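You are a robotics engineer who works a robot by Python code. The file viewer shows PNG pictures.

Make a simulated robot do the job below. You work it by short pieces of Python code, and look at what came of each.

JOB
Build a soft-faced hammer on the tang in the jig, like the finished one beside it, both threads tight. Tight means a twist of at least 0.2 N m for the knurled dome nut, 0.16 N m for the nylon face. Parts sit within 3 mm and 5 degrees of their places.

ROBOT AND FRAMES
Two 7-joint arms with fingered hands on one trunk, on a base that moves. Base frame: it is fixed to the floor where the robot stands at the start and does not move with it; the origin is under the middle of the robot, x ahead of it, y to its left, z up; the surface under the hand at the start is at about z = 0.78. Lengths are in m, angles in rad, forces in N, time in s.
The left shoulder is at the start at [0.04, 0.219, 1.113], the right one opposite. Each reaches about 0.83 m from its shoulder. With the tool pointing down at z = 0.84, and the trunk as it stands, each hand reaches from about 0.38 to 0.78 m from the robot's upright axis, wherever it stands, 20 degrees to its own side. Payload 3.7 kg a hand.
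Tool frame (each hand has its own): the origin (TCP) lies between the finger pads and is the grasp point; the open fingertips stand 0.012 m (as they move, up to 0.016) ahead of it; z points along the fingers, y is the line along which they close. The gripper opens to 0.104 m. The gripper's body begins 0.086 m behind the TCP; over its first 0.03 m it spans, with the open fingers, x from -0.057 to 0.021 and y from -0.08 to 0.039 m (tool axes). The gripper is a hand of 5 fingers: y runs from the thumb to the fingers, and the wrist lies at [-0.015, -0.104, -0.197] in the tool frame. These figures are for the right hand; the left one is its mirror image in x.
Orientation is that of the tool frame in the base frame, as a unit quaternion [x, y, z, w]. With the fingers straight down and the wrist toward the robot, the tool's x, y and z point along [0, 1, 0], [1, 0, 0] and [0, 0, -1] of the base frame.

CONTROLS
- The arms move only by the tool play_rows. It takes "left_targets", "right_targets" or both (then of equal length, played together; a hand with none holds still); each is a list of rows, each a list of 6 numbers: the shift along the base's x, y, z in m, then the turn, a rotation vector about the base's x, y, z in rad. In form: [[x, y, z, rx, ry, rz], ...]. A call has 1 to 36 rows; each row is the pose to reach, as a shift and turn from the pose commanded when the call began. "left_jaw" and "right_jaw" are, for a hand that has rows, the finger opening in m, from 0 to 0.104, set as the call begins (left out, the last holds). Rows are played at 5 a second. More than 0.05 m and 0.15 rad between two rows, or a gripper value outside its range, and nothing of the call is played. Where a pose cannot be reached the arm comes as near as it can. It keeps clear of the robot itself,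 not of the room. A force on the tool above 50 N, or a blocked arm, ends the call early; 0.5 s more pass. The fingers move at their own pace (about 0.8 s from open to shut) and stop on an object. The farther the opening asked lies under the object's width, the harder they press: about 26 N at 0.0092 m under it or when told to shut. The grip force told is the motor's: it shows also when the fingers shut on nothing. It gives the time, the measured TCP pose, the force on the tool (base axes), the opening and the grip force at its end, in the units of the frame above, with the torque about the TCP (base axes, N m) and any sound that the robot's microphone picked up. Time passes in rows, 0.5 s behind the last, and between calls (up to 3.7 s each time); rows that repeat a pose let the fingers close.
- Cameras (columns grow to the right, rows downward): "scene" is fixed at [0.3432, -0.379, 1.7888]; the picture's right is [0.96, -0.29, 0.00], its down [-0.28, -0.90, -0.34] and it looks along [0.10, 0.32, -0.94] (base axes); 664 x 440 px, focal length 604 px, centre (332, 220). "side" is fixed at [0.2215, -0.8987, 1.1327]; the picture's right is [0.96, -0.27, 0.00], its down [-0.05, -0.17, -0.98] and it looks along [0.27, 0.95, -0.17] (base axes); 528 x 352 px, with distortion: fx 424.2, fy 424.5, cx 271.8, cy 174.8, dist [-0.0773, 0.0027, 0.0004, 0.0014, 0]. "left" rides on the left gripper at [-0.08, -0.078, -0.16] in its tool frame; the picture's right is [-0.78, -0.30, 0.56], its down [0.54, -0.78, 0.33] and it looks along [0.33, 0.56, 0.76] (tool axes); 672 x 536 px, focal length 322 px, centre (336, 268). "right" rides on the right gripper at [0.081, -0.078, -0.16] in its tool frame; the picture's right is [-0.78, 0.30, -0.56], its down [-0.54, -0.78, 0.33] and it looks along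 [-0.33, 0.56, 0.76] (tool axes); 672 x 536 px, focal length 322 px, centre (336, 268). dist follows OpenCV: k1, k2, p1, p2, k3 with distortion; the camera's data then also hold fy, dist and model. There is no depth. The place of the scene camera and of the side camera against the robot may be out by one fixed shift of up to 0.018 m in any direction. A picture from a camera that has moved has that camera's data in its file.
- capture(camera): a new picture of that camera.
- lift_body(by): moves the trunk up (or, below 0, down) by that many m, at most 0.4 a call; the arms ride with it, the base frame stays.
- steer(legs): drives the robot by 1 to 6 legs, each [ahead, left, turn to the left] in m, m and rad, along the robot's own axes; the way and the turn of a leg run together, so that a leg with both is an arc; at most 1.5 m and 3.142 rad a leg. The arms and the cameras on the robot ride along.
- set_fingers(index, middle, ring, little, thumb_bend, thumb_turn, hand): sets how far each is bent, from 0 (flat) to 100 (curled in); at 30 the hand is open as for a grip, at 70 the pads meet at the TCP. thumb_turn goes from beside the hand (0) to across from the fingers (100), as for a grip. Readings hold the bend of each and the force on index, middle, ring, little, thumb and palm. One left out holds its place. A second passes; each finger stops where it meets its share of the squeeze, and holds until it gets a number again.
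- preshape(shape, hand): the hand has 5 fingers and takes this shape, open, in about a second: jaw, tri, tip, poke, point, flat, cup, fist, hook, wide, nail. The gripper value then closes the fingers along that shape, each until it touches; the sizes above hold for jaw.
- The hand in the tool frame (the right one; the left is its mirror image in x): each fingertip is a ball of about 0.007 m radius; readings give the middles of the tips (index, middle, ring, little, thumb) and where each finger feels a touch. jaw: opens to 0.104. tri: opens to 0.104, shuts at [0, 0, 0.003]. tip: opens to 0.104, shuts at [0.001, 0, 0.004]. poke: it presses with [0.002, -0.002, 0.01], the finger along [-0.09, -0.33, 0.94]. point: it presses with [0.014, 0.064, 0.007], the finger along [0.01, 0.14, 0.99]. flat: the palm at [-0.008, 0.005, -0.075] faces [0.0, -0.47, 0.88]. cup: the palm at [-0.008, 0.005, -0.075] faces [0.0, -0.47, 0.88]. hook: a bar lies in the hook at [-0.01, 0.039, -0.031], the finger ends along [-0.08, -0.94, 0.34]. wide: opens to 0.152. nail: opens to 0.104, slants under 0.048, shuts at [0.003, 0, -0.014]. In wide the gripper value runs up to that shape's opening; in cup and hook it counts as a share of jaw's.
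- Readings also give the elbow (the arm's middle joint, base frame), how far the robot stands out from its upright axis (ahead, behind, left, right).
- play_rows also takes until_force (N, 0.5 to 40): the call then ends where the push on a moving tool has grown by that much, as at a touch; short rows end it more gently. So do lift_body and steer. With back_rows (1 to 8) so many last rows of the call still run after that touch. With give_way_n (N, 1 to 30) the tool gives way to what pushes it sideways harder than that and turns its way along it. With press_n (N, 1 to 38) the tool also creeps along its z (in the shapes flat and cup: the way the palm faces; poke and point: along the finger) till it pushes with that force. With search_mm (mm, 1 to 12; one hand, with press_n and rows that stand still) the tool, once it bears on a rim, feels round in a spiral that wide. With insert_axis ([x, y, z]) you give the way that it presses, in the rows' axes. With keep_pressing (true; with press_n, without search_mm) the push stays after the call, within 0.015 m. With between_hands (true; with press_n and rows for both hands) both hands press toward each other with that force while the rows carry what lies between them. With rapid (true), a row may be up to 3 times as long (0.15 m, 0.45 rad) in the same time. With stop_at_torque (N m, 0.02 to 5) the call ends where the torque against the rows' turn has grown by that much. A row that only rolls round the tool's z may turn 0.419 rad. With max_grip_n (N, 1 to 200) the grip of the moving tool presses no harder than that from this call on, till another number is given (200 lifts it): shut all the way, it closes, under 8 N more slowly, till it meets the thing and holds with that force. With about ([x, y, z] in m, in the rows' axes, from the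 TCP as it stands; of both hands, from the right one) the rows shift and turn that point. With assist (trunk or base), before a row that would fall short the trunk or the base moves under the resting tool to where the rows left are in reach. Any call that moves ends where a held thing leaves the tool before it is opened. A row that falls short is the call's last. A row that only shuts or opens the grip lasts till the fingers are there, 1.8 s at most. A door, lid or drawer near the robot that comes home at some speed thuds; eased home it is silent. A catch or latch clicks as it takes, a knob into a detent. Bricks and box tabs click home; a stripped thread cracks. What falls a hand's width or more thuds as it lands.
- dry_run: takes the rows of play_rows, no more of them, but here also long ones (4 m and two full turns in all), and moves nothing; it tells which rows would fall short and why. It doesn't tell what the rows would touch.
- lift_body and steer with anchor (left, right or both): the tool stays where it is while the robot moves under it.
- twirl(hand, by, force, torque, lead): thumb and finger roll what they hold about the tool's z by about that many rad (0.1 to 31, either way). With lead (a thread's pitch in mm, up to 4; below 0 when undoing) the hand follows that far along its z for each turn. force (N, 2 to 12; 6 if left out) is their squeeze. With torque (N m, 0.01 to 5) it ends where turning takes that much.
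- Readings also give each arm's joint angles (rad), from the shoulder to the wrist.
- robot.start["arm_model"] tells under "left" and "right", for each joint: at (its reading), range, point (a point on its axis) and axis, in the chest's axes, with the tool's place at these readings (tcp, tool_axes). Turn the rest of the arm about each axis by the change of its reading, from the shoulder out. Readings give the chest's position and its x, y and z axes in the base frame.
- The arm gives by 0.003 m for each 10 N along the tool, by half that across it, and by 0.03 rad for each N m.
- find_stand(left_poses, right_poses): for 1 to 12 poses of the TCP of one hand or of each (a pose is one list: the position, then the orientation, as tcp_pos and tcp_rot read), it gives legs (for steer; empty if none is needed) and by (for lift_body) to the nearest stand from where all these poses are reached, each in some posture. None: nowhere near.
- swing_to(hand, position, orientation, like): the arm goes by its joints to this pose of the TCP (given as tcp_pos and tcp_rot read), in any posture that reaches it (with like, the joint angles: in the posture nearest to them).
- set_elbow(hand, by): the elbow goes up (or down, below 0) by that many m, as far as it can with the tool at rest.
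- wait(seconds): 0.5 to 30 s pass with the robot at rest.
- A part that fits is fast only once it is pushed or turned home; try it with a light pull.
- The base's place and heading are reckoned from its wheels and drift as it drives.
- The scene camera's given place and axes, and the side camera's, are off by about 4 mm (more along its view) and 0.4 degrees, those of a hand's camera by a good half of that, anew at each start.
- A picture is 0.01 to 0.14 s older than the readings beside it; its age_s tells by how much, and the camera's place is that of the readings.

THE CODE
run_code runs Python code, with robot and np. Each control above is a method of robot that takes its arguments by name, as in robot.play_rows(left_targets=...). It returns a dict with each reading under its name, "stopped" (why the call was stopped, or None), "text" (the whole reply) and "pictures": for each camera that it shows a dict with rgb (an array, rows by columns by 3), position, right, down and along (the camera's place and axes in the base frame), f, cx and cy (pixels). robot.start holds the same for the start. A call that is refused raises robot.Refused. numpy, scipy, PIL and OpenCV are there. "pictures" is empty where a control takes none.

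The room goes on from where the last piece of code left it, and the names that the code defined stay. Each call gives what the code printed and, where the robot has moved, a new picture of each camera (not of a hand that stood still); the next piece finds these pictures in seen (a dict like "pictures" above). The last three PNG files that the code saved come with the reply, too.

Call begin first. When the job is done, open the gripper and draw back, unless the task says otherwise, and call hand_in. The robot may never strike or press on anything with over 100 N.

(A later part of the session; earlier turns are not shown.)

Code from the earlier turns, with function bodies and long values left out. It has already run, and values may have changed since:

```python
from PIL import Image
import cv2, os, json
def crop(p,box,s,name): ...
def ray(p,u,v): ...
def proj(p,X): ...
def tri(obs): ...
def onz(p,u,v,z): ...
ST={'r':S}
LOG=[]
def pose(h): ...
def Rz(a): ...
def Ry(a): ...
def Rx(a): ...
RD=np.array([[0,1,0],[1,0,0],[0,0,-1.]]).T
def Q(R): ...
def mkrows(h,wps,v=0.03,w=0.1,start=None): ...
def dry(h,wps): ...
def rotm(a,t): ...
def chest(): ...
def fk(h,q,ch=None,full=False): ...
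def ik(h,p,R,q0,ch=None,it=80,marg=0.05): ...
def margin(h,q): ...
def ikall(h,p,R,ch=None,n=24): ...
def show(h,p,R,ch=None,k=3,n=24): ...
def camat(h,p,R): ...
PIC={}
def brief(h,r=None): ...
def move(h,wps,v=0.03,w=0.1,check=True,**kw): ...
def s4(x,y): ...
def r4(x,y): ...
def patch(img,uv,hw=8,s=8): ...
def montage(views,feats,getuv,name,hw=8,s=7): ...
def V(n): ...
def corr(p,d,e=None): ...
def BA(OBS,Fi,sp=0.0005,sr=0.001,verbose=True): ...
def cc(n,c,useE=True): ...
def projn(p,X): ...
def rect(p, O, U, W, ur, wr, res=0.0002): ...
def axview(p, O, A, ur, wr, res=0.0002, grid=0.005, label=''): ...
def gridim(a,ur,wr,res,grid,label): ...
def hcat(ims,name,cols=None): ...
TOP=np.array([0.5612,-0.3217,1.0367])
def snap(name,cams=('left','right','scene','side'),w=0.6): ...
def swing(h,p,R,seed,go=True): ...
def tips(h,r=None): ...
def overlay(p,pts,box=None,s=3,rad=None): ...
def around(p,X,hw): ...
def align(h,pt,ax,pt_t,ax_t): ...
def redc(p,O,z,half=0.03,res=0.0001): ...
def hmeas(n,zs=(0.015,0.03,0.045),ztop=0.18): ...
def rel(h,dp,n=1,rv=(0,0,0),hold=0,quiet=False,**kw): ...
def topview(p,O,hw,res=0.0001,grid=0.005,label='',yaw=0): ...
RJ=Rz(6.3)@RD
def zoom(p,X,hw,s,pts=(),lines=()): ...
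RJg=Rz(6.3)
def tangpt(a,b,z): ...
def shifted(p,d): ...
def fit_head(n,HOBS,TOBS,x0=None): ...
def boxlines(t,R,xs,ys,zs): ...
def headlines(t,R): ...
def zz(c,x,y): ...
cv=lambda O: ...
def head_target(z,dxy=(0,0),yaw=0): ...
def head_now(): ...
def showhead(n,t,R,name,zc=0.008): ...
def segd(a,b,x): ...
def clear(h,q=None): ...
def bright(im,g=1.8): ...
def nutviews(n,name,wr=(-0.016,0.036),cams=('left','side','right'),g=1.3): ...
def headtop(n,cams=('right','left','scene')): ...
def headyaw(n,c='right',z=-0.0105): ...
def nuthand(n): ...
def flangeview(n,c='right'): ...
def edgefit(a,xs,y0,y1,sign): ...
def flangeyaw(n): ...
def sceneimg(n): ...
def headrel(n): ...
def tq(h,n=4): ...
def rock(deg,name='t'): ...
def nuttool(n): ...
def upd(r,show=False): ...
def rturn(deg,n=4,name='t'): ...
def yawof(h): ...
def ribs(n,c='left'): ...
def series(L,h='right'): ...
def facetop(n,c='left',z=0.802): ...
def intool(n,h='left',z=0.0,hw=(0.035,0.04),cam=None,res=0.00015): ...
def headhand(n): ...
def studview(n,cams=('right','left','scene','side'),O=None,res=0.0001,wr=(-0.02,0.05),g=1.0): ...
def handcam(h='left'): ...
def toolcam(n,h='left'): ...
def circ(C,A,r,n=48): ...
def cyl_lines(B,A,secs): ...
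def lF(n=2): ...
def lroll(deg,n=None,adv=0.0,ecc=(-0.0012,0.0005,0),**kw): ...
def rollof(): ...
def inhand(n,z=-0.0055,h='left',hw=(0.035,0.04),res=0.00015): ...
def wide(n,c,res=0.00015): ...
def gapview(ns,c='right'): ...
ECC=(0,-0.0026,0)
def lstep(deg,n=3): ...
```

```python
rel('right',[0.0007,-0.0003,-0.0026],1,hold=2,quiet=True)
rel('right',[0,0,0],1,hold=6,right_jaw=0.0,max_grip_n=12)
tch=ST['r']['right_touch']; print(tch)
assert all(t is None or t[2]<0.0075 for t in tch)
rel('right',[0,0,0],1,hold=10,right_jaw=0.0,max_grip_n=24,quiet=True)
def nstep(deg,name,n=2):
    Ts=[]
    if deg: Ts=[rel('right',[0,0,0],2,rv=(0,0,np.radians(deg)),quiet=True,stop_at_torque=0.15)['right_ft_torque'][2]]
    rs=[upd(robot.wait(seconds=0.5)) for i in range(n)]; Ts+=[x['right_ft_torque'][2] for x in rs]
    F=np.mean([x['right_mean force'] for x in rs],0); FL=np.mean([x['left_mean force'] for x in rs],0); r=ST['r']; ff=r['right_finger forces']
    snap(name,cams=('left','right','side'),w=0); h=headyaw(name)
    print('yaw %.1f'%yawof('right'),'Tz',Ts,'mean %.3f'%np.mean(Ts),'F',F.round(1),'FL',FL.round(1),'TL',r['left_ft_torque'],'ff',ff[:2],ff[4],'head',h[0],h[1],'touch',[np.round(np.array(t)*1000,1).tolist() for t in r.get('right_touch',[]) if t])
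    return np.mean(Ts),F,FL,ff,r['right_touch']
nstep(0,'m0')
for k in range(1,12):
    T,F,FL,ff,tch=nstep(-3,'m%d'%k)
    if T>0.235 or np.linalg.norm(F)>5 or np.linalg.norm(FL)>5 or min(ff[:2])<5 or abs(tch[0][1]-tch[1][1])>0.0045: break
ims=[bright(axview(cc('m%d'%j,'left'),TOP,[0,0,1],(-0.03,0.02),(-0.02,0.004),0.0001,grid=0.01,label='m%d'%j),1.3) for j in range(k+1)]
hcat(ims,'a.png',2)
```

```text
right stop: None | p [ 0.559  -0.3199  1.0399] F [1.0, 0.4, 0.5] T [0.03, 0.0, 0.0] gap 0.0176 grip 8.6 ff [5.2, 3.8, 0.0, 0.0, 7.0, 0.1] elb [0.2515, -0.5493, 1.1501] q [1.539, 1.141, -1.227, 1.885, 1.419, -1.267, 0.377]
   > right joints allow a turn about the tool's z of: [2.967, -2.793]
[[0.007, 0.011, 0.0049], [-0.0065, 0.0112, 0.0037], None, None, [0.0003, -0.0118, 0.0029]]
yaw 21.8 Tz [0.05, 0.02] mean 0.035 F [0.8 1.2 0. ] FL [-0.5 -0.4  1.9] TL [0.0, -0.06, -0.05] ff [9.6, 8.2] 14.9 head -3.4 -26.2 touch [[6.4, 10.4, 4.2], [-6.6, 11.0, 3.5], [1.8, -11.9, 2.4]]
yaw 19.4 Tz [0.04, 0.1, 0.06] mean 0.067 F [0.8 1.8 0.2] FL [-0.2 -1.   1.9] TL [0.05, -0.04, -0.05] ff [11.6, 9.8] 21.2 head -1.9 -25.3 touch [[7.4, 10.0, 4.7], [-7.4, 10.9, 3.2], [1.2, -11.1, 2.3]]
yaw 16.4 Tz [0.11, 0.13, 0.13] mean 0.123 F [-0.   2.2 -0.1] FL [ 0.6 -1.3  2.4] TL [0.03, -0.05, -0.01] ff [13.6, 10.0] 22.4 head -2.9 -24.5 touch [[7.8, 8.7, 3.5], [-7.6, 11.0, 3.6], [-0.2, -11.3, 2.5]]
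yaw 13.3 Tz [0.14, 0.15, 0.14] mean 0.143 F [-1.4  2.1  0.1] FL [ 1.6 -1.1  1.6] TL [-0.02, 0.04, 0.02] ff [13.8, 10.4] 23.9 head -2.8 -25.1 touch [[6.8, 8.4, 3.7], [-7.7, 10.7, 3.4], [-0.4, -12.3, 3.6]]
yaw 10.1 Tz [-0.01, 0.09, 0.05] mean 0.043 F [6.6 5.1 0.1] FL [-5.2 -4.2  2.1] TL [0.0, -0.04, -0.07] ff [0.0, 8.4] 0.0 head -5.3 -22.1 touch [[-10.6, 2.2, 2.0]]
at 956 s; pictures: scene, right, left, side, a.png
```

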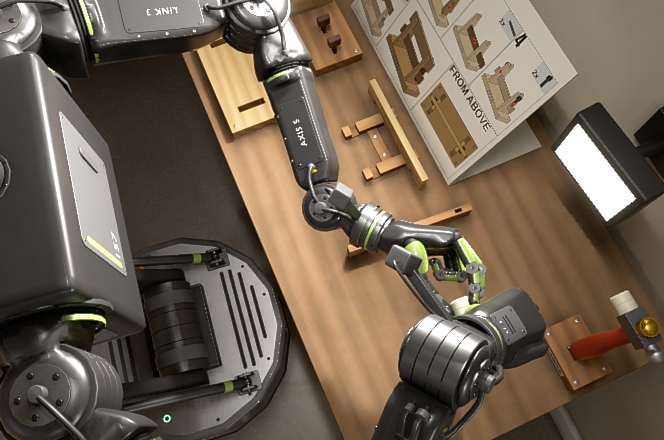

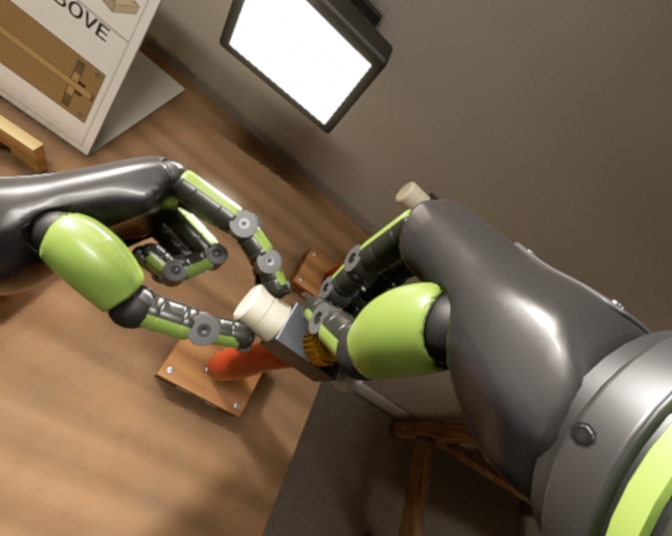

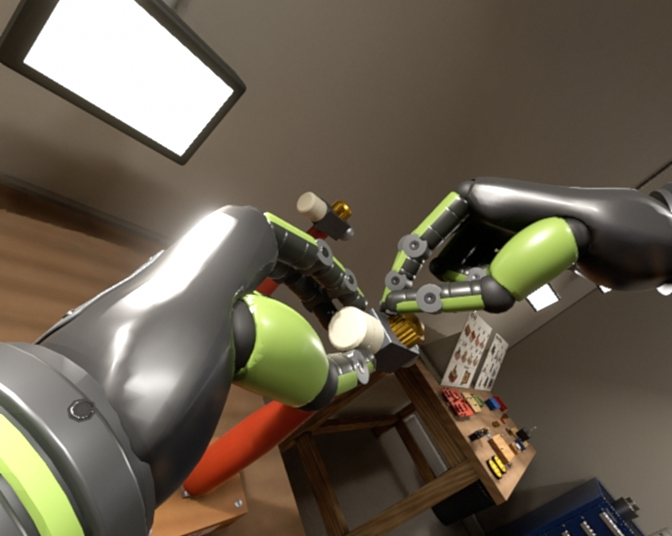

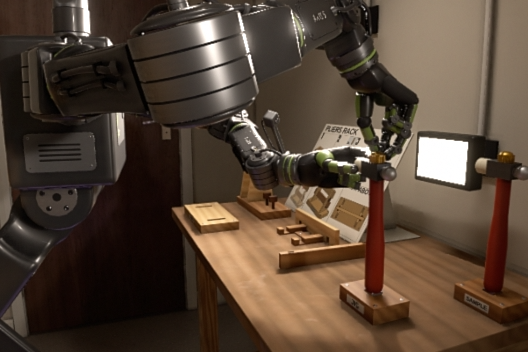

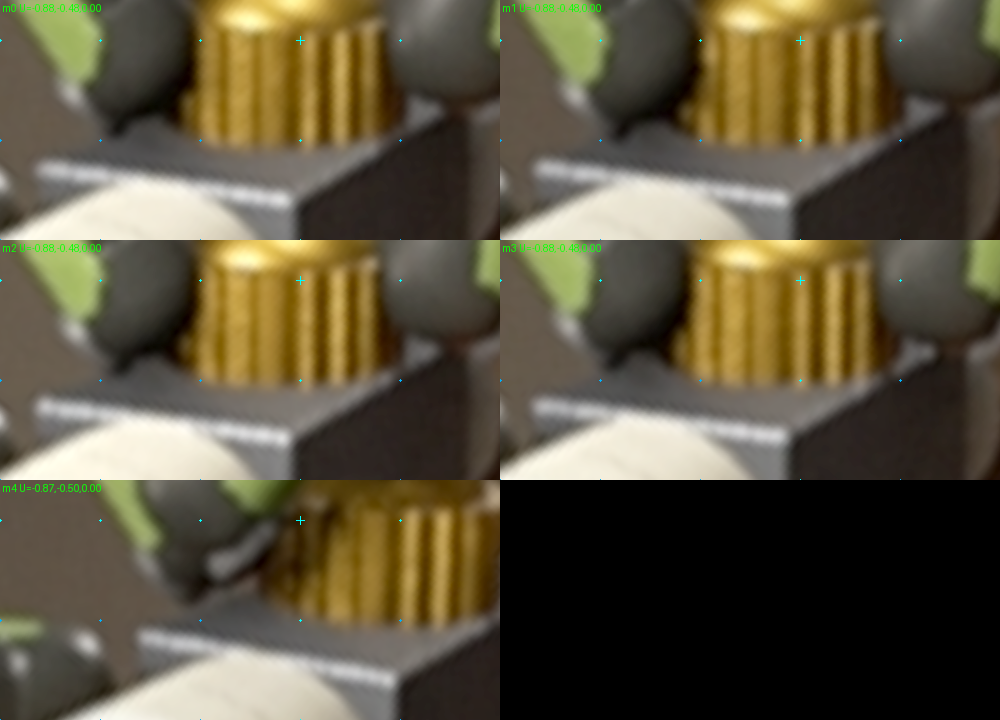

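```python
series(LOG[-4:]); print(); series(LOG[-4:],'left')
print([l for t in LOG[-5:] for l in t.split('\n') if 'contact_force' in l or 'tcp_pos' in l])
snap('m5',w=0.5)
hcat(headhand('m5')+nuthand('m5'),'a.png',3)
```

```text
954.6 T [0.03, -0.01, 0.14] yaw 13.3 ff [13.8, 10.4, 0.0, 0.1, 23.9, 0.0] tips [[9.9, 12.0, 4.9], [-9.2, 14.9, 4.4], [-0.7, -17.0, 2.4]] touch [[0.0068, 0.0084, 0.0037], [-0.0077, 0.0107, 0.0034], [-0.0004, -0.0123, 0.0036]]
955.4 T [-0.11, -0.06, -0.01] yaw 10.3 ff [9.8, 5.8, 0.0, 0.0, 0.0, 0.0] tips [[6.8, 6.3, 2.6], [-10.3, 9.7, 3.0], [11.6, 1.1, -4.2]] touch [[0.0059, 0.0026, 0.0033], [-0.0089, 0.006, 0.0021], -]
955.9 T [0.0, -0.01, 0.09] yaw 10.1 ff [0.0, 7.7, 0.0, 0.1, 0.0, 0.0] tips [[9.5, 4.9, 2.9], [-10.6, 7.4, 1.9], [12.2, 2.4, -2.9]] touch [[-0.0089, 0.003, 0.0027], -]
956.4 T [-0.01, 0.02, 0.05] yaw 10.1 ff [0.0, 8.4, 0.0, 0.0, 0.0, 0.0] tips [[6.0, 4.4, 3.2], [-11.0, 5.9, 2.7], [11.3, 3.5, -2.0]] touch [[-0.0106, 0.0022, 0.002], -]

954.6 T [-0.02, 0.04, 0.02] yaw 6.5 ff [9.9, 4.7, 0.0, 0.0, 12.6, 0.0] tips [[-9.9, 13.1, 3.3], [9.1, 12.0, 3.4], [-0.6, -18.5, 2.6]] touch [[-0.0073, 0.0095, 0.0053], [0.0056, 0.0078, 0.0038], [-0.0014, -0.0137, 0.0025]]
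955.4 T [0.07, -0.04, -0.03] yaw 5.9 ff [7.9, 2.4, 0.1, 0.1, 15.3, 0.0] tips [[-9.9, 13.1, 3.3], [9.1, 12.0, 3.4], [0.0, -20.2, 3.2]] touch [[-0.0085, 0.0094, 0.0033], [0.0061, 0.0069, 0.0039], [-0.0007, -0.0148, 0.0021]]
955.9 T [0.02, -0.07, -0.07] yaw 5.8 ff [8.1, 2.6, 0.0, 0.1, 14.7, 0.2] tips [[-9.4, 12.1, 3.8], [8.4, 10.9, 3.8], [0.0, -21.3, 3.3]] touch [[-0.0077, 0.0088, 0.0038], [0.0055, 0.0074, 0.004], [-0.0012, -0.0166, 0.0034]]
956.4 T [0.0, -0.04, -0.07] yaw 5.7 ff [8.2, 1.6, 0.0, 0.0, 14.5, 0.1] tips [[-9.4, 12.1, 3.8], [10.6, 11.3, 2.7], [0.0, -21.3, 3.3]] touch [[-0.0085, 0.0075, 0.0036], [0.0059, 0.006, 0.0032], [-0.0014, -0.0167, 0.0022]]
['left_tcp_pos: [0.5584, -0.2783, 1.0127]', 'left_contact_force: [2.2, -1.4, 1.2]', 'right_tcp_pos: [0.5608, -0.3207, 1.0404]', 'right_contact_force: [-0.9, 1.5, 0.9]', 'left_tcp_pos: [0.5584, -0.2782, 1.0123]', 'left_contact_force: [1.9, -1.5, -0.2]', 'right_tcp_pos: [0.5594, -0.3214, 1.0411]', 'right_contact_force: [-0.9, 1.5, -0.8]', 'left_tcp_pos: [0.5557, -0.2808, 1.0137]', 'left_contact_force: [-6.7, -4.4, 2.0]', 'right_tcp_pos: [0.5607, -0.3195, 1.0396]', 'right_contact_force: [7.3, 5.4, -0.9]', 'left_tcp_pos: [0.5541, -0.2813, 1.0143]', 'left_contact_force: [-5.7, -3.6, 3.1]', 'right_tcp_pos: [0.5613, -0.3186, 1.0402]', 'right_contact_force: [5.9, 3.9, 1.6]', 'left_tcp_pos: [0.5538, -0.2816, 1.0142]', 'left_contact_force: [-5.7, -5.5, 1.7]', 'right_tcp_pos: [0.5617, -0.3181, 1.0403]', 'right_contact_force: [7.0, 5.0, -0.6]']
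at 957 s; pictures: scene, side, a.png
```

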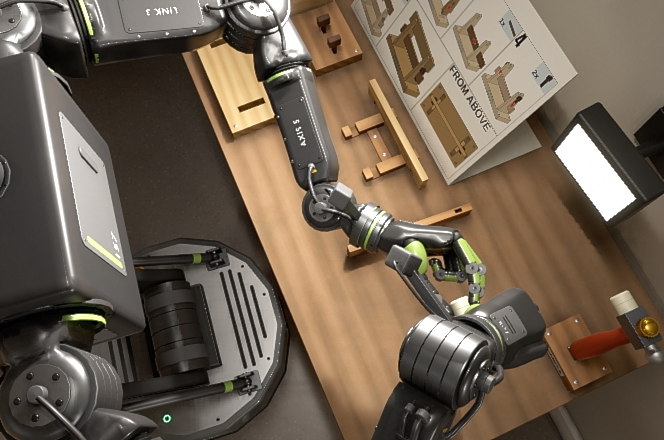

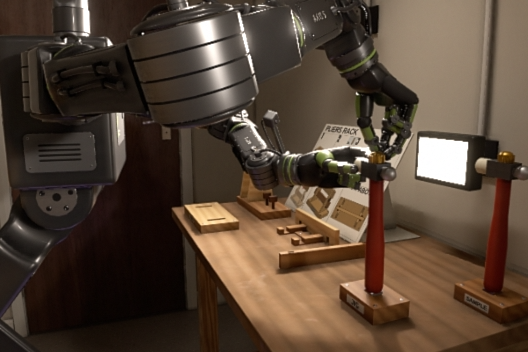

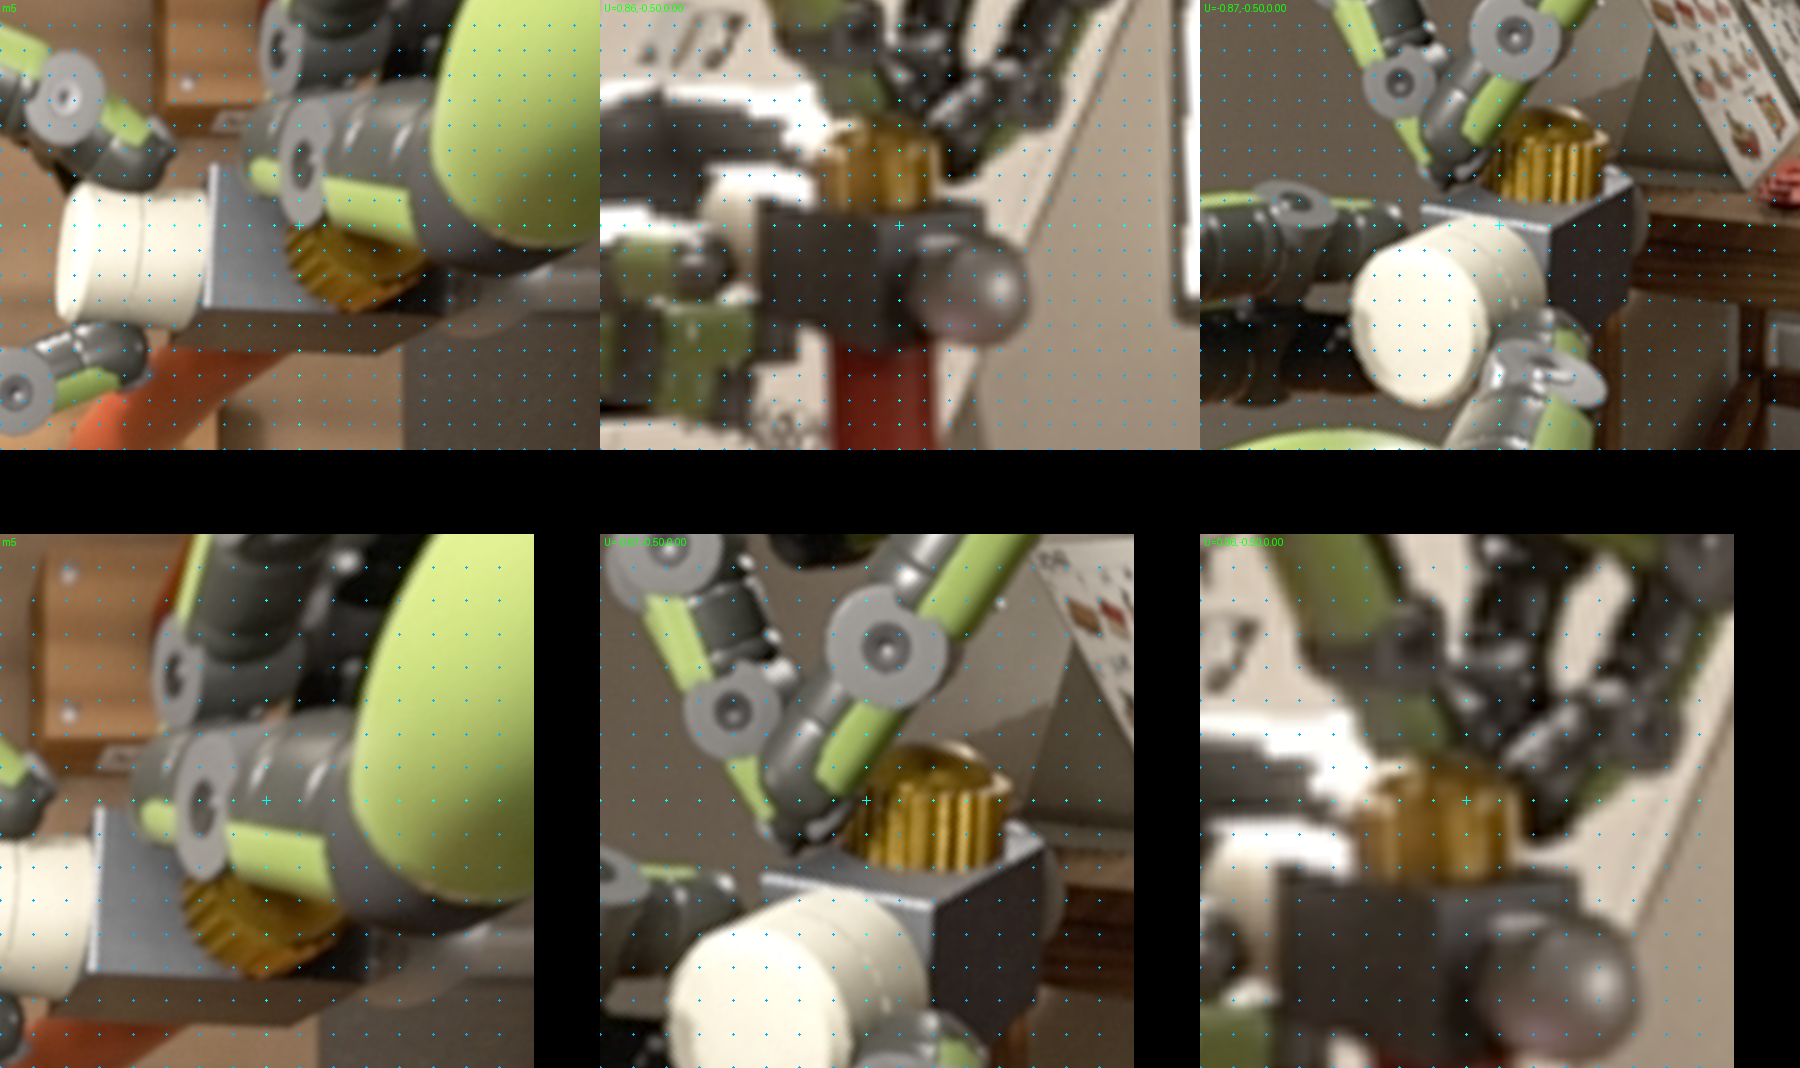

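```python
for k in range(6):
    rel('right',[0.0024,0.0018,0.0003],2,hold=1,quiet=True)
    r=upd(robot.wait(seconds=0.5)); F=np.array(r['right_mean force']); print(F,r['left_mean force'],r['right_finger forces'],r['left_finger forces'])
    if np.linalg.norm(F)<1.2: break
rel('right',[0.002,0.0015,0.03],10,hold=1,until_force=3)
snap('m6'); lF()
hcat(headhand('m6'),'a.png',3)
```

```text
[5.5  4.04 0.35] [-5.68, -3.27, 2.32] [0.1, 7.1, 0.0, 0.0, 0.1, 0.0] [8.5, 1.5, 0.1, 0.0, 13.9, 0.0]
[6.84 0.79 0.03] [-5.83, -0.22, 2.13] [0.0, 6.4, 0.1, 0.0, 0.0, 0.0] [9.7, 1.7, 0.1, 0.1, 15.9, 0.0]
  !! stopped in row 3 (right hand): the held thing left the tool; the commanded pose is now the measured one ['stopped in row 3 (right hand): the held thing left the tool; the commanded pose is now the measured one']
[ 3.82  1.02 -1.41] [-3.4, 0.24, 2.11] [0.0, 4.0, 0.1, 0.0, 0.1, 0.0] [10.2, 2.2, 0.0, 0.0, 14.2, 0.1]
[ 2.94 -0.93  0.95] [-3.19, 1.49, 1.36] [0.0, 0.0, 0.0, 0.0, 0.0, 0.0] [10.3, 3.2, 0.0, 0.0, 14.4, 0.1]
[ 3.39 -1.8  -0.06] [-3.38, 2.45, 1.15] [0.0, 0.0, 0.0, 0.0, 0.0, 0.1] [10.4, 3.2, 0.0, 0.0, 14.3, 0.0]
[ 1.91 -0.96  0.18] [-1.99, 1.4, 0.55] [0.0, 0.0, 0.0, 0.1, 0.1, 0.0] [9.7, 3.1, 0.0, 0.1, 13.8, 0.0]
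right stop: None | p [ 0.5771 -0.3102  1.0701] F [-0.6, 0.0, 1.4] T [0.01, -0.01, 0.02] gap 0.0002 grip 23.7 ff [0.0, 0.0, 0.1, 0.1, 0.1, 0.0] elb [0.2792, -0.5313, 1.1636] q [1.607, 1.033, -1.211, 1.845, 1.309, -1.421, 0.621]
   > right joints allow a turn about the tool's z of: [2.618, -2.094]
  left F(X,Y,Z) [0.1 0.3 0.4] T [-0.023 -0.023  0.01 ] ff [11.4, 4.5, 0.0, 0.0, 13.1, 0.0] gap 0.0136 right F [-0.2 -0.1  0.3]
at 970 s; pictures: scene, right, side, a.png
```

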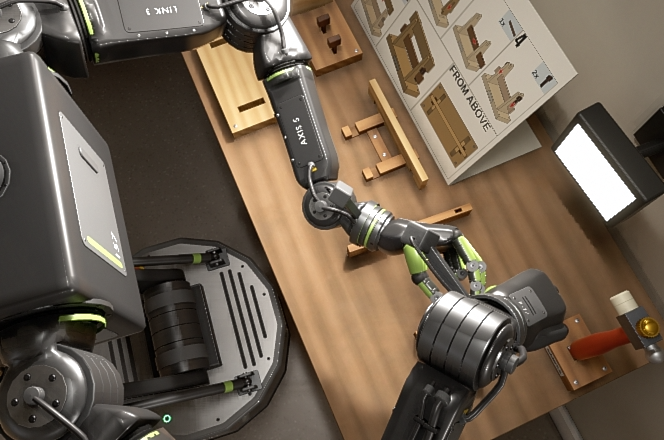

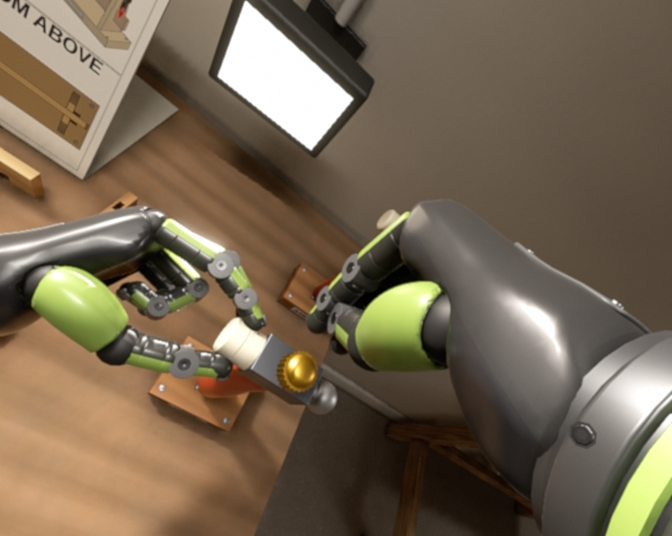

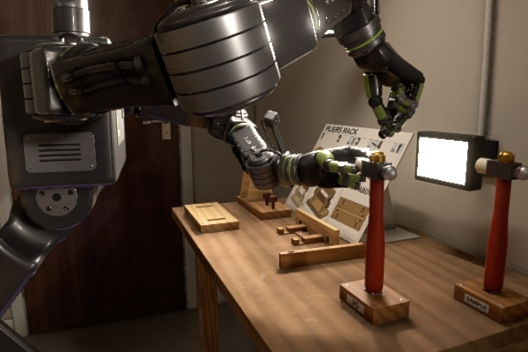

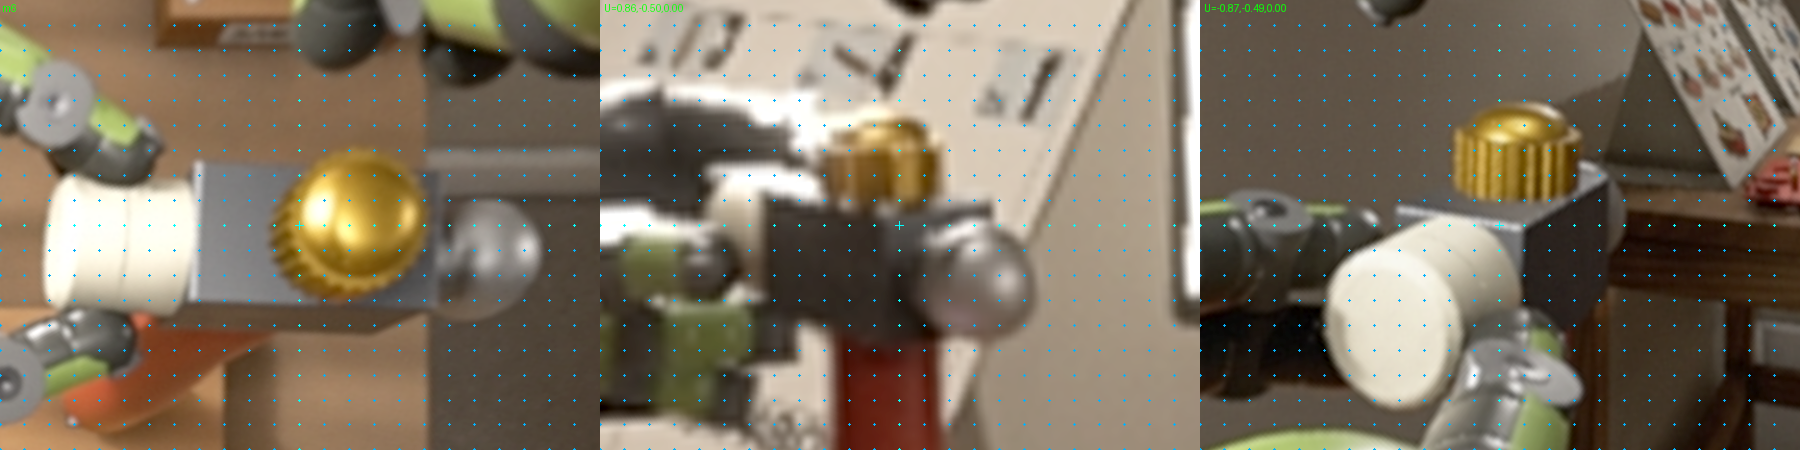

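```python
rel('right',[0,0,0.005],1,hold=3,right_jaw=0.05,quiet=True)
rel('left',RJg@np.array([0.004,0.001,0.0]),4,hold=2,quiet=True); lF()
rel('left',[0,0,0],1,hold=4,left_jaw=0.042,quiet=True)
snap('n0',w=1.0)
def headside(n,c='right',z=-0.0103,show=False):
    p=cc(n,c); res=0.0001; U=RJg@np.array([0,-1,0]);W=RJg@np.array([1,0,0])
    a=cv2.GaussianBlur(rect(p,TOP+[0,0,z],U,W,(-0.025,0.020),(-0.025,-0.005),res).astype(float).mean(2),(0,0),2)
    g=np.roll(a,5,0)-np.roll(a,-5,0); g[:6]=0; g[-6:]=0
    xs=np.r_[np.arange(20,150),np.arange(370,420)]; best=None
    for ang in np.arange(-12,12,0.1):
        for y0 in range(30,170):
            ys=np.clip(np.round(y0-np.tan(np.radians(ang))*(xs-250)).astype(int),0,199); s=np.clip(g[ys,xs],-10,40).mean()
            if best is None or s>best[0]: best=(s,ang,y0)
    return round(best[1],1),round(-5-best[2]*0.1,1),round(best[0],1)
for n in ('c0','k0','m6','n0'): print(n,headyaw(n),headside(n))
hcat(headhand('k0')+headhand('n0'),'a.png',3)
```

```text
left F(X,Y,Z) [ 0.2 -0.4 -3.2] T [0.012 0.019 0.   ] ff [9.9, 3.1, 0.0, 0.1, 13.6, 0.0] gap 0.0141 right F [-0.6 -0.1 -0. ]
c0 (np.float64(-1.8), -27.8, np.float64(90.6)) (np.float64(-2.7), -13.9, np.float64(27.8))
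k0 (np.float64(0.8), -26.1, np.float64(36.3)) (np.float64(-0.2), -11.9, np.float64(29.8))
m6 (np.float64(-5.3), -24.5, np.float64(43.2)) (np.float64(-2.1), -19.1, np.float64(32.9))
n0 (np.float64(-1.2), -25.8, np.float64(29.5)) (np.float64(-3.2), -13.5, np.float64(34.6))
at 977 s; pictures: scene, right, left, side, a.png
```

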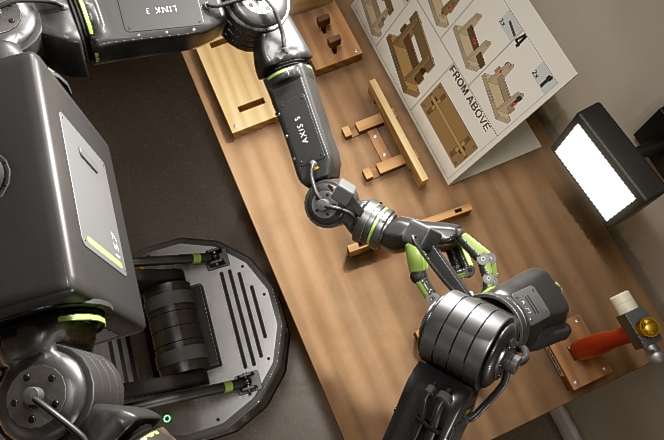

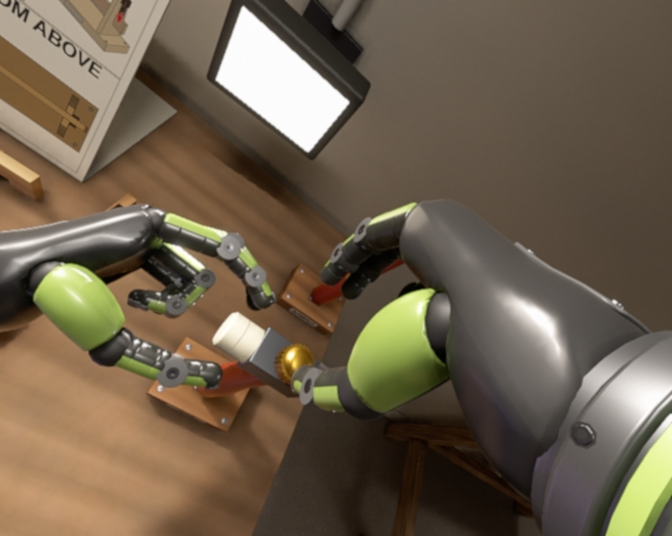

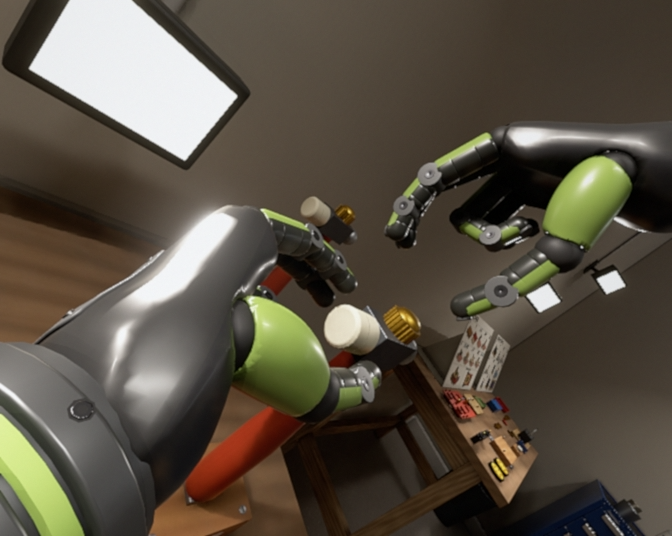

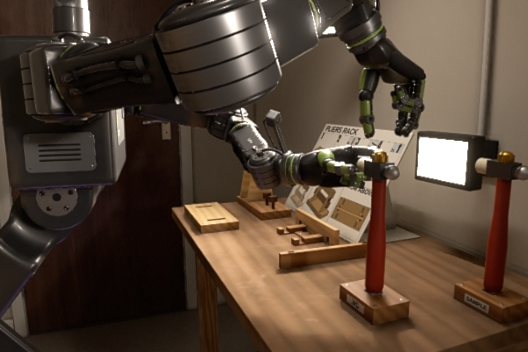

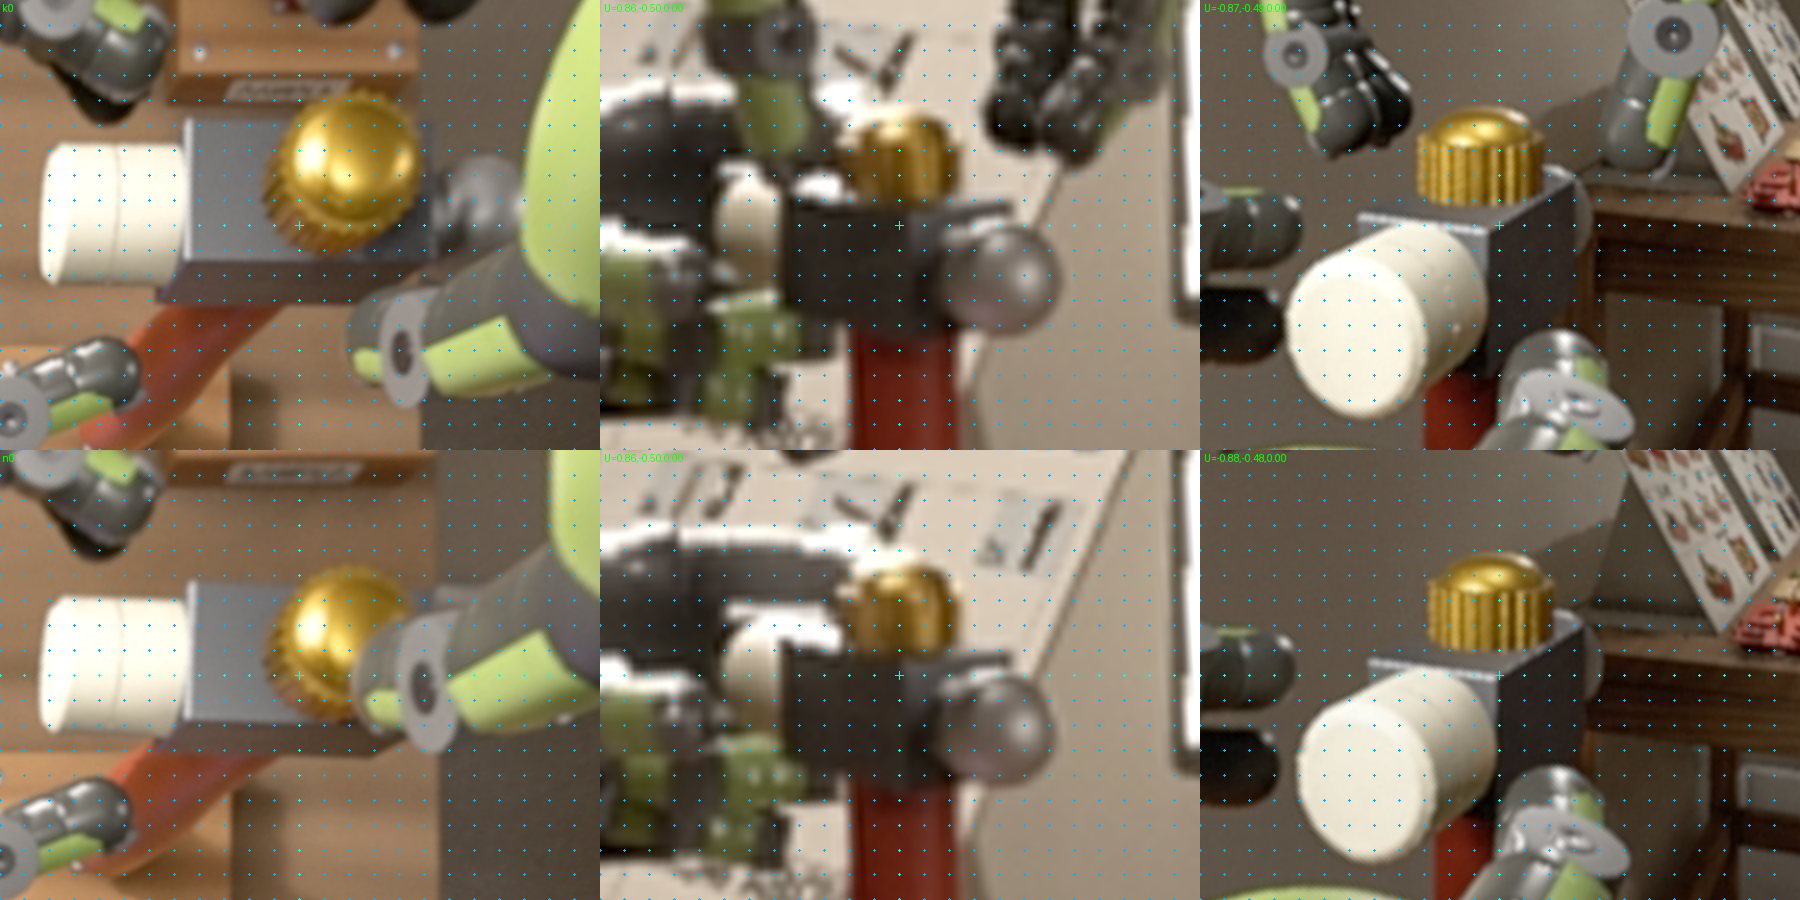

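```python
move('right',[(np.array([0.556,-0.330,1.075]),RJ)],v=0.008,hold=1,quiet=True)
rel('left',[0,0,0],1,hold=8,left_jaw=0.0,max_grip_n=12,quiet=True); lF(2); print(ST['r']['left_touch'])
def rock2(deg,name):
    p,R=pose('left'); ab=(TOP-p); ab[2]=0
    if deg: rel('left',[0,0,0],3,rv=(0,0,np.radians(deg)),about=ab.tolist(),quiet=True)
    T,F=tq('left',3); p,R=pose('left'); Ta=T+np.cross(p-TOP,F)
    snap(name,cams=('side','left','right'),w=0); h=headside(name)
    print(deg,'hand %.1f'%(np.degrees(np.arctan2(R[0,2],-R[1,2]))-6.3),'head',h,headyaw(name),'Tz about tang %.3f'%Ta[2],'T',T.round(2),'F',F.round(1),ST['r']['left_finger forces']); return h[0],Ta[2]
rock2(0,'o0')
for k in range(1,6):
    h,T=rock2(2,'o%d'%k)
    if T<-0.06: break
hcat([headhand('o0')[0],headhand('o%d'%k)[0]],'a.png')
```

```text
left F(X,Y,Z) [-0.4  0.1 -0.1] T [-0.016 -0.008  0.015] ff [5.6, 4.6, 0.0, 0.1, 11.0, 0.0] gap 0.0176 right F [-0.1 -0.1 -0.1]
[[-0.0067, 0.0124, 0.0058], [0.0068, 0.0113, 0.0042], None, None, [-0.0014, -0.0121, 0.0027]]
0 hand -0.4 head (np.float64(-2.9), -12.1, np.float64(33.4)) (np.float64(-0.3), -26.0, np.float64(37.5)) Tz about tang 0.002 T [-0.01  0.01 -0.  ] F [-0.1  0.4  0. ] [5.8, 4.5, 0.0, 0.1, 11.0, 0.1]
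2 hand 1.4 head (np.float64(-1.8), -13.1, np.float64(32.4)) (np.float64(-1.3), -26.0, np.float64(33.9)) Tz about tang -0.042 T [-0.01 -0.01 -0.03] F [0.1 0.5 0.8] [6.8, 4.5, 0.0, 0.0, 10.9, 0.0]
2 hand 3.4 head (np.float64(-1.0), -13.0, np.float64(32.7)) (np.float64(-1.1), -26.5, np.float64(32.6)) Tz about tang -0.018 T [ 0.   -0.02 -0.03] F [-0.3 -0.2  1.1] [6.7, 4.5, 0.0, 0.1, 11.0, 0.1]
2 hand 5.2 head (np.float64(1.3), -13.1, np.float64(33.2)) (np.float64(0.4), -26.3, np.float64(37.2)) Tz about tang -0.048 T [ 0.01 -0.02 -0.03] F [0.3 0.4 1.8] [7.3, 5.2, 0.1, 0.0, 11.2, 0.1]
2 hand 7.5 head (np.float64(1.5), -14.9, np.float64(32.3)) (np.float64(-1.6), -26.0, np.float64(37.3)) Tz about tang -0.121 T [-0.   -0.03 -0.07] F [0.9 0.9 2.3] [7.4, 6.2, 0.1, 0.0, 11.2, 0.1]
at 993 s; pictures: scene, right, left, side, a.png
```

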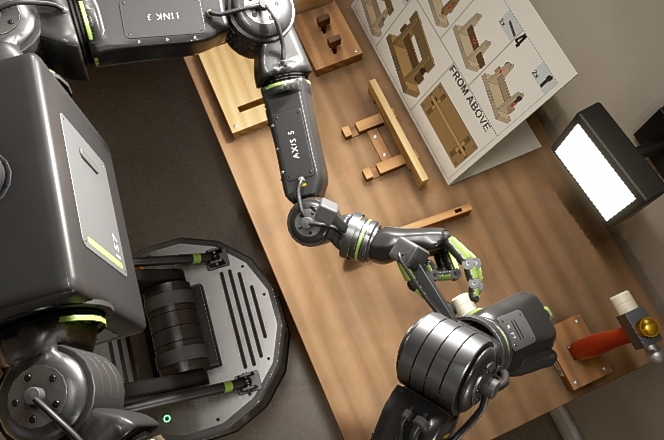

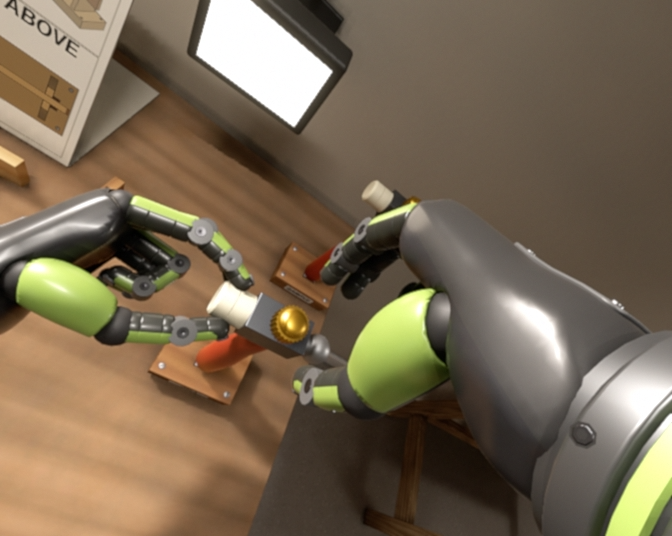

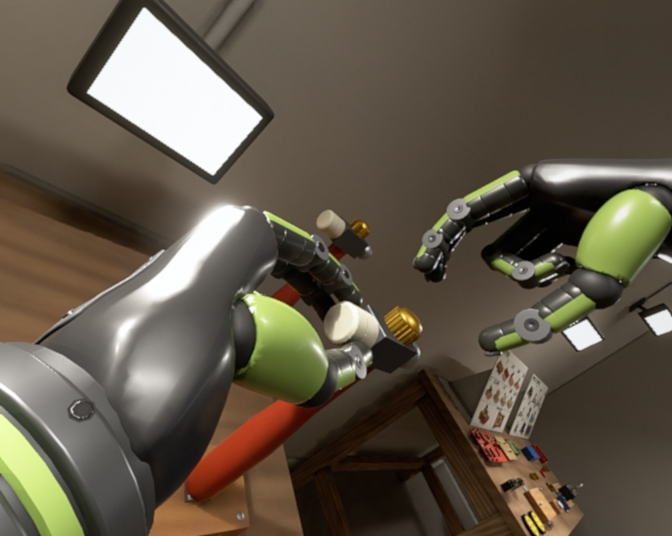

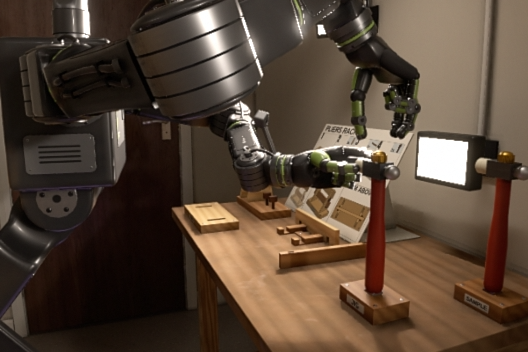

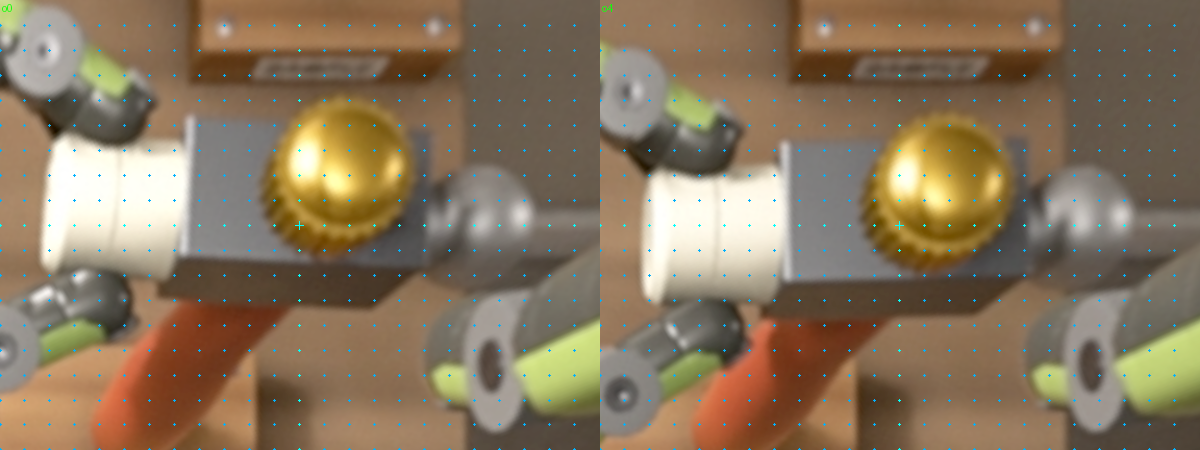

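```python
h,T=rock2(-4,'p0')
for k in range(1,4):
    if h>0.1: h,T=rock2(-1.2,'p%d'%k)
rel('left',[0,0,0],1,hold=4,left_jaw=0.05,quiet=True)
p,R=pose('left')
rel('left',-0.06*R[:,2],8,hold=1,until_force=3)
snap('p5',w=1.0); print(headside('p5'),headyaw('p5'))
hcat(headhand('p5'),'a.png',3)
```

```text
-4 hand 3.6 head (np.float64(1.3), -13.0, np.float64(33.1)) (np.float64(0.4), -26.1, np.float64(37.1)) Tz about tang -0.002 T [ 0.02  0.   -0.  ] F [ 0.  -0.3  0.2] [5.7, 5.7, 0.1, 0.1, 10.7, 0.0]
-1.2 hand 2.5 head (np.float64(0.6), -12.7, np.float64(32.7)) (np.float64(-0.3), -26.0, np.float64(36.1)) Tz about tang -0.007 T [ 0.01  0.03 -0.02] F [-0.2 -0.5 -0.1] [5.1, 5.8, 0.0, 0.1, 10.9, 0.0]
-1.2 hand 1.2 head (np.float64(-1.0), -11.7, np.float64(31.9)) (np.float64(0.9), -26.0, np.float64(36.1)) Tz about tang 0.019 T [ 0.01 -0.01  0.01] F [-0.3  0.1 -0. ] [6.3, 5.7, 0.0, 0.0, 11.8, 0.1]
left stop: None | p [ 0.55   -0.2175  1.0149] F [0.5, -0.6, 0.1] T [0.02, 0.03, 0.01] gap 0.0501 grip 0.2 ff [0.0, 0.0, 0.1, 0.1, 0.0, 0.1] elb [0.4015, 0.2416, 1.0815] q [1.393, 0.284, -1.899, 1.78, -0.691, -0.864, -2.744]
   > left joints allow a turn about the tool's z of: [2.269, -1.396]
(np.float64(-0.8), -12.7, np.float64(33.9)) (np.float64(0.6), -26.8, np.float64(36.8))
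at 1007 s; pictures: scene, left, side, a.png
```

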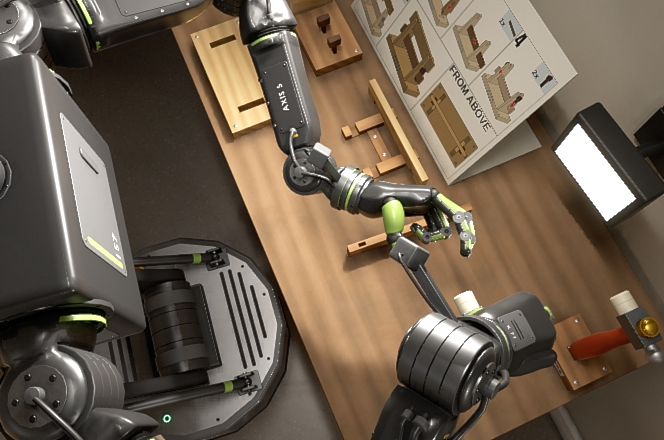

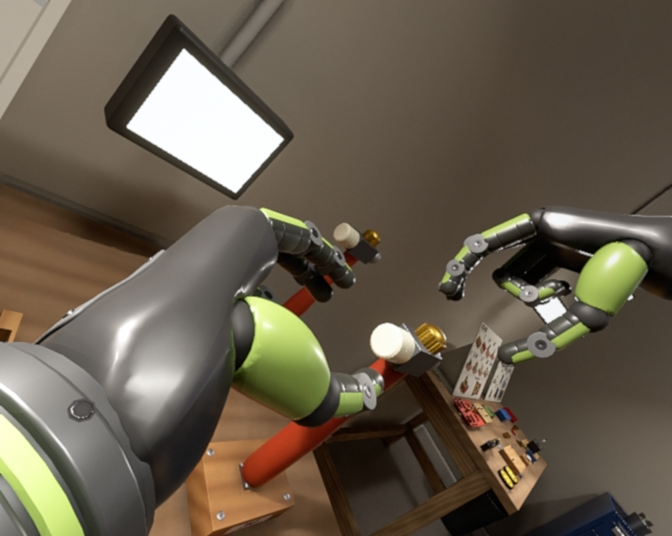

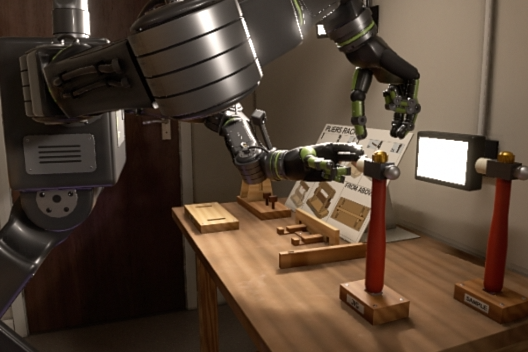

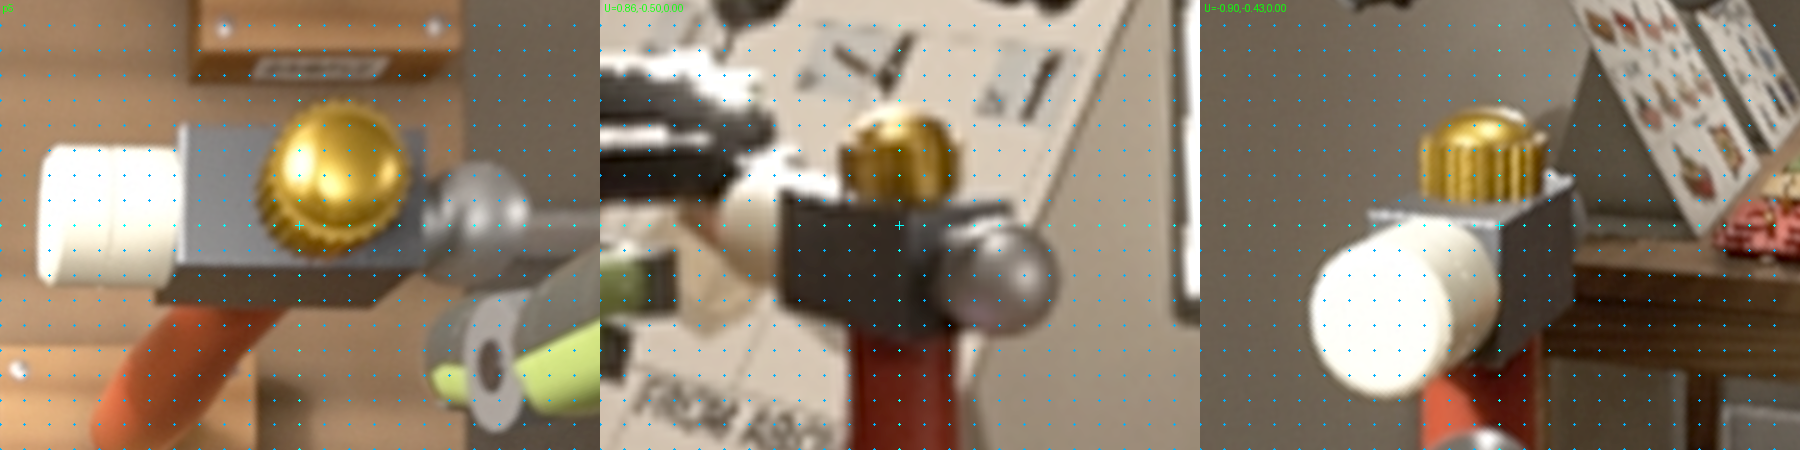

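```python
move('right',[(np.array([0.556,-0.330,1.12]),RJ),(np.array([0.47,-0.42,1.16]),RJ)],v=0.015,hold=1,jaw=0.08)
p,R=pose('left')
move('left',[(np.array([0.50,-0.10,1.10]),R)],v=0.015,hold=1,jaw=0.08)
snap('q0',w=2.0)
ST0=robot.start['pictures']
a=Image.fromarray(ST0['scene']['rgb']); b=Image.fromarray(PIC['q0']['scene']['rgb'])
c=Image.fromarray(ST0['side']['rgb']).resize((664,443)); d=Image.fromarray(PIC['q0']['side']['rgb']).resize((664,443))
hcat([a,b,c,d],'b.png',2)
SM=np.array([0.755,-0.380,TOP[2]])
ims=[bright(axview(cc('q0','side'),O,[0,0,1],(-0.06,0.06),(-0.27,0.02),0.0004,grid=0.01),1.5) for O in (TOP,SM)]+[bright(axview(cc('q0','right'),O,[0,0,1],(-0.06,0.06),(-0.27,0.02),0.0004,grid=0.01),1.3) for O in (TOP,SM)]
hcat(ims,'a.png')
ims=[bright(axview(cc(n,'left'),TOP,[0,0,1],(-0.03,0.02),(-0.02,0.004),0.0001,grid=0.01,label=n),1.3) for n in ('k0','k1','n0','p2')]
hcat(ims,'c.png',2)
```

```text
right stop: None | p [ 0.4698 -0.4206  1.1615] F [-0.1, 0.8, 0.4] T [-0.01, -0.02, -0.02] gap 0.0813 grip 0.2 ff [0.0, 0.0, 0.0, 0.0, 0.0, 0.0] elb [0.1783, -0.5767, 1.1739] q [1.763, 1.363, -1.03, 1.92, 1.574, -1.66, 0.449]
   > right joints allow a turn about the tool's z of: [2.269, -1.571]
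    err mm [-0.2 -0.6  1.5] deg [ 0.0853 -0.0764 -0.0616]
left stop: None | p [ 0.4999 -0.0975  1.0999] F [0.7, -0.7, 0.1] T [0.01, 0.0, 0.03] gap 0.0779 grip 0.1 ff [0.1, 0.0, 0.0, 0.0, 0.0, 0.1] elb [0.3496, 0.361, 1.1623] q [1.682, 0.709, -1.979, 2.26, -0.578, -0.85, -2.756]
   > left joints allow a turn about the tool's z of: [2.443, -1.396]
    err mm [-0.1  2.5 -0.1] deg [0. 0. 0.]
at 1014 s; pictures: scene, right, left, side, b.png, a.png, c.png
```

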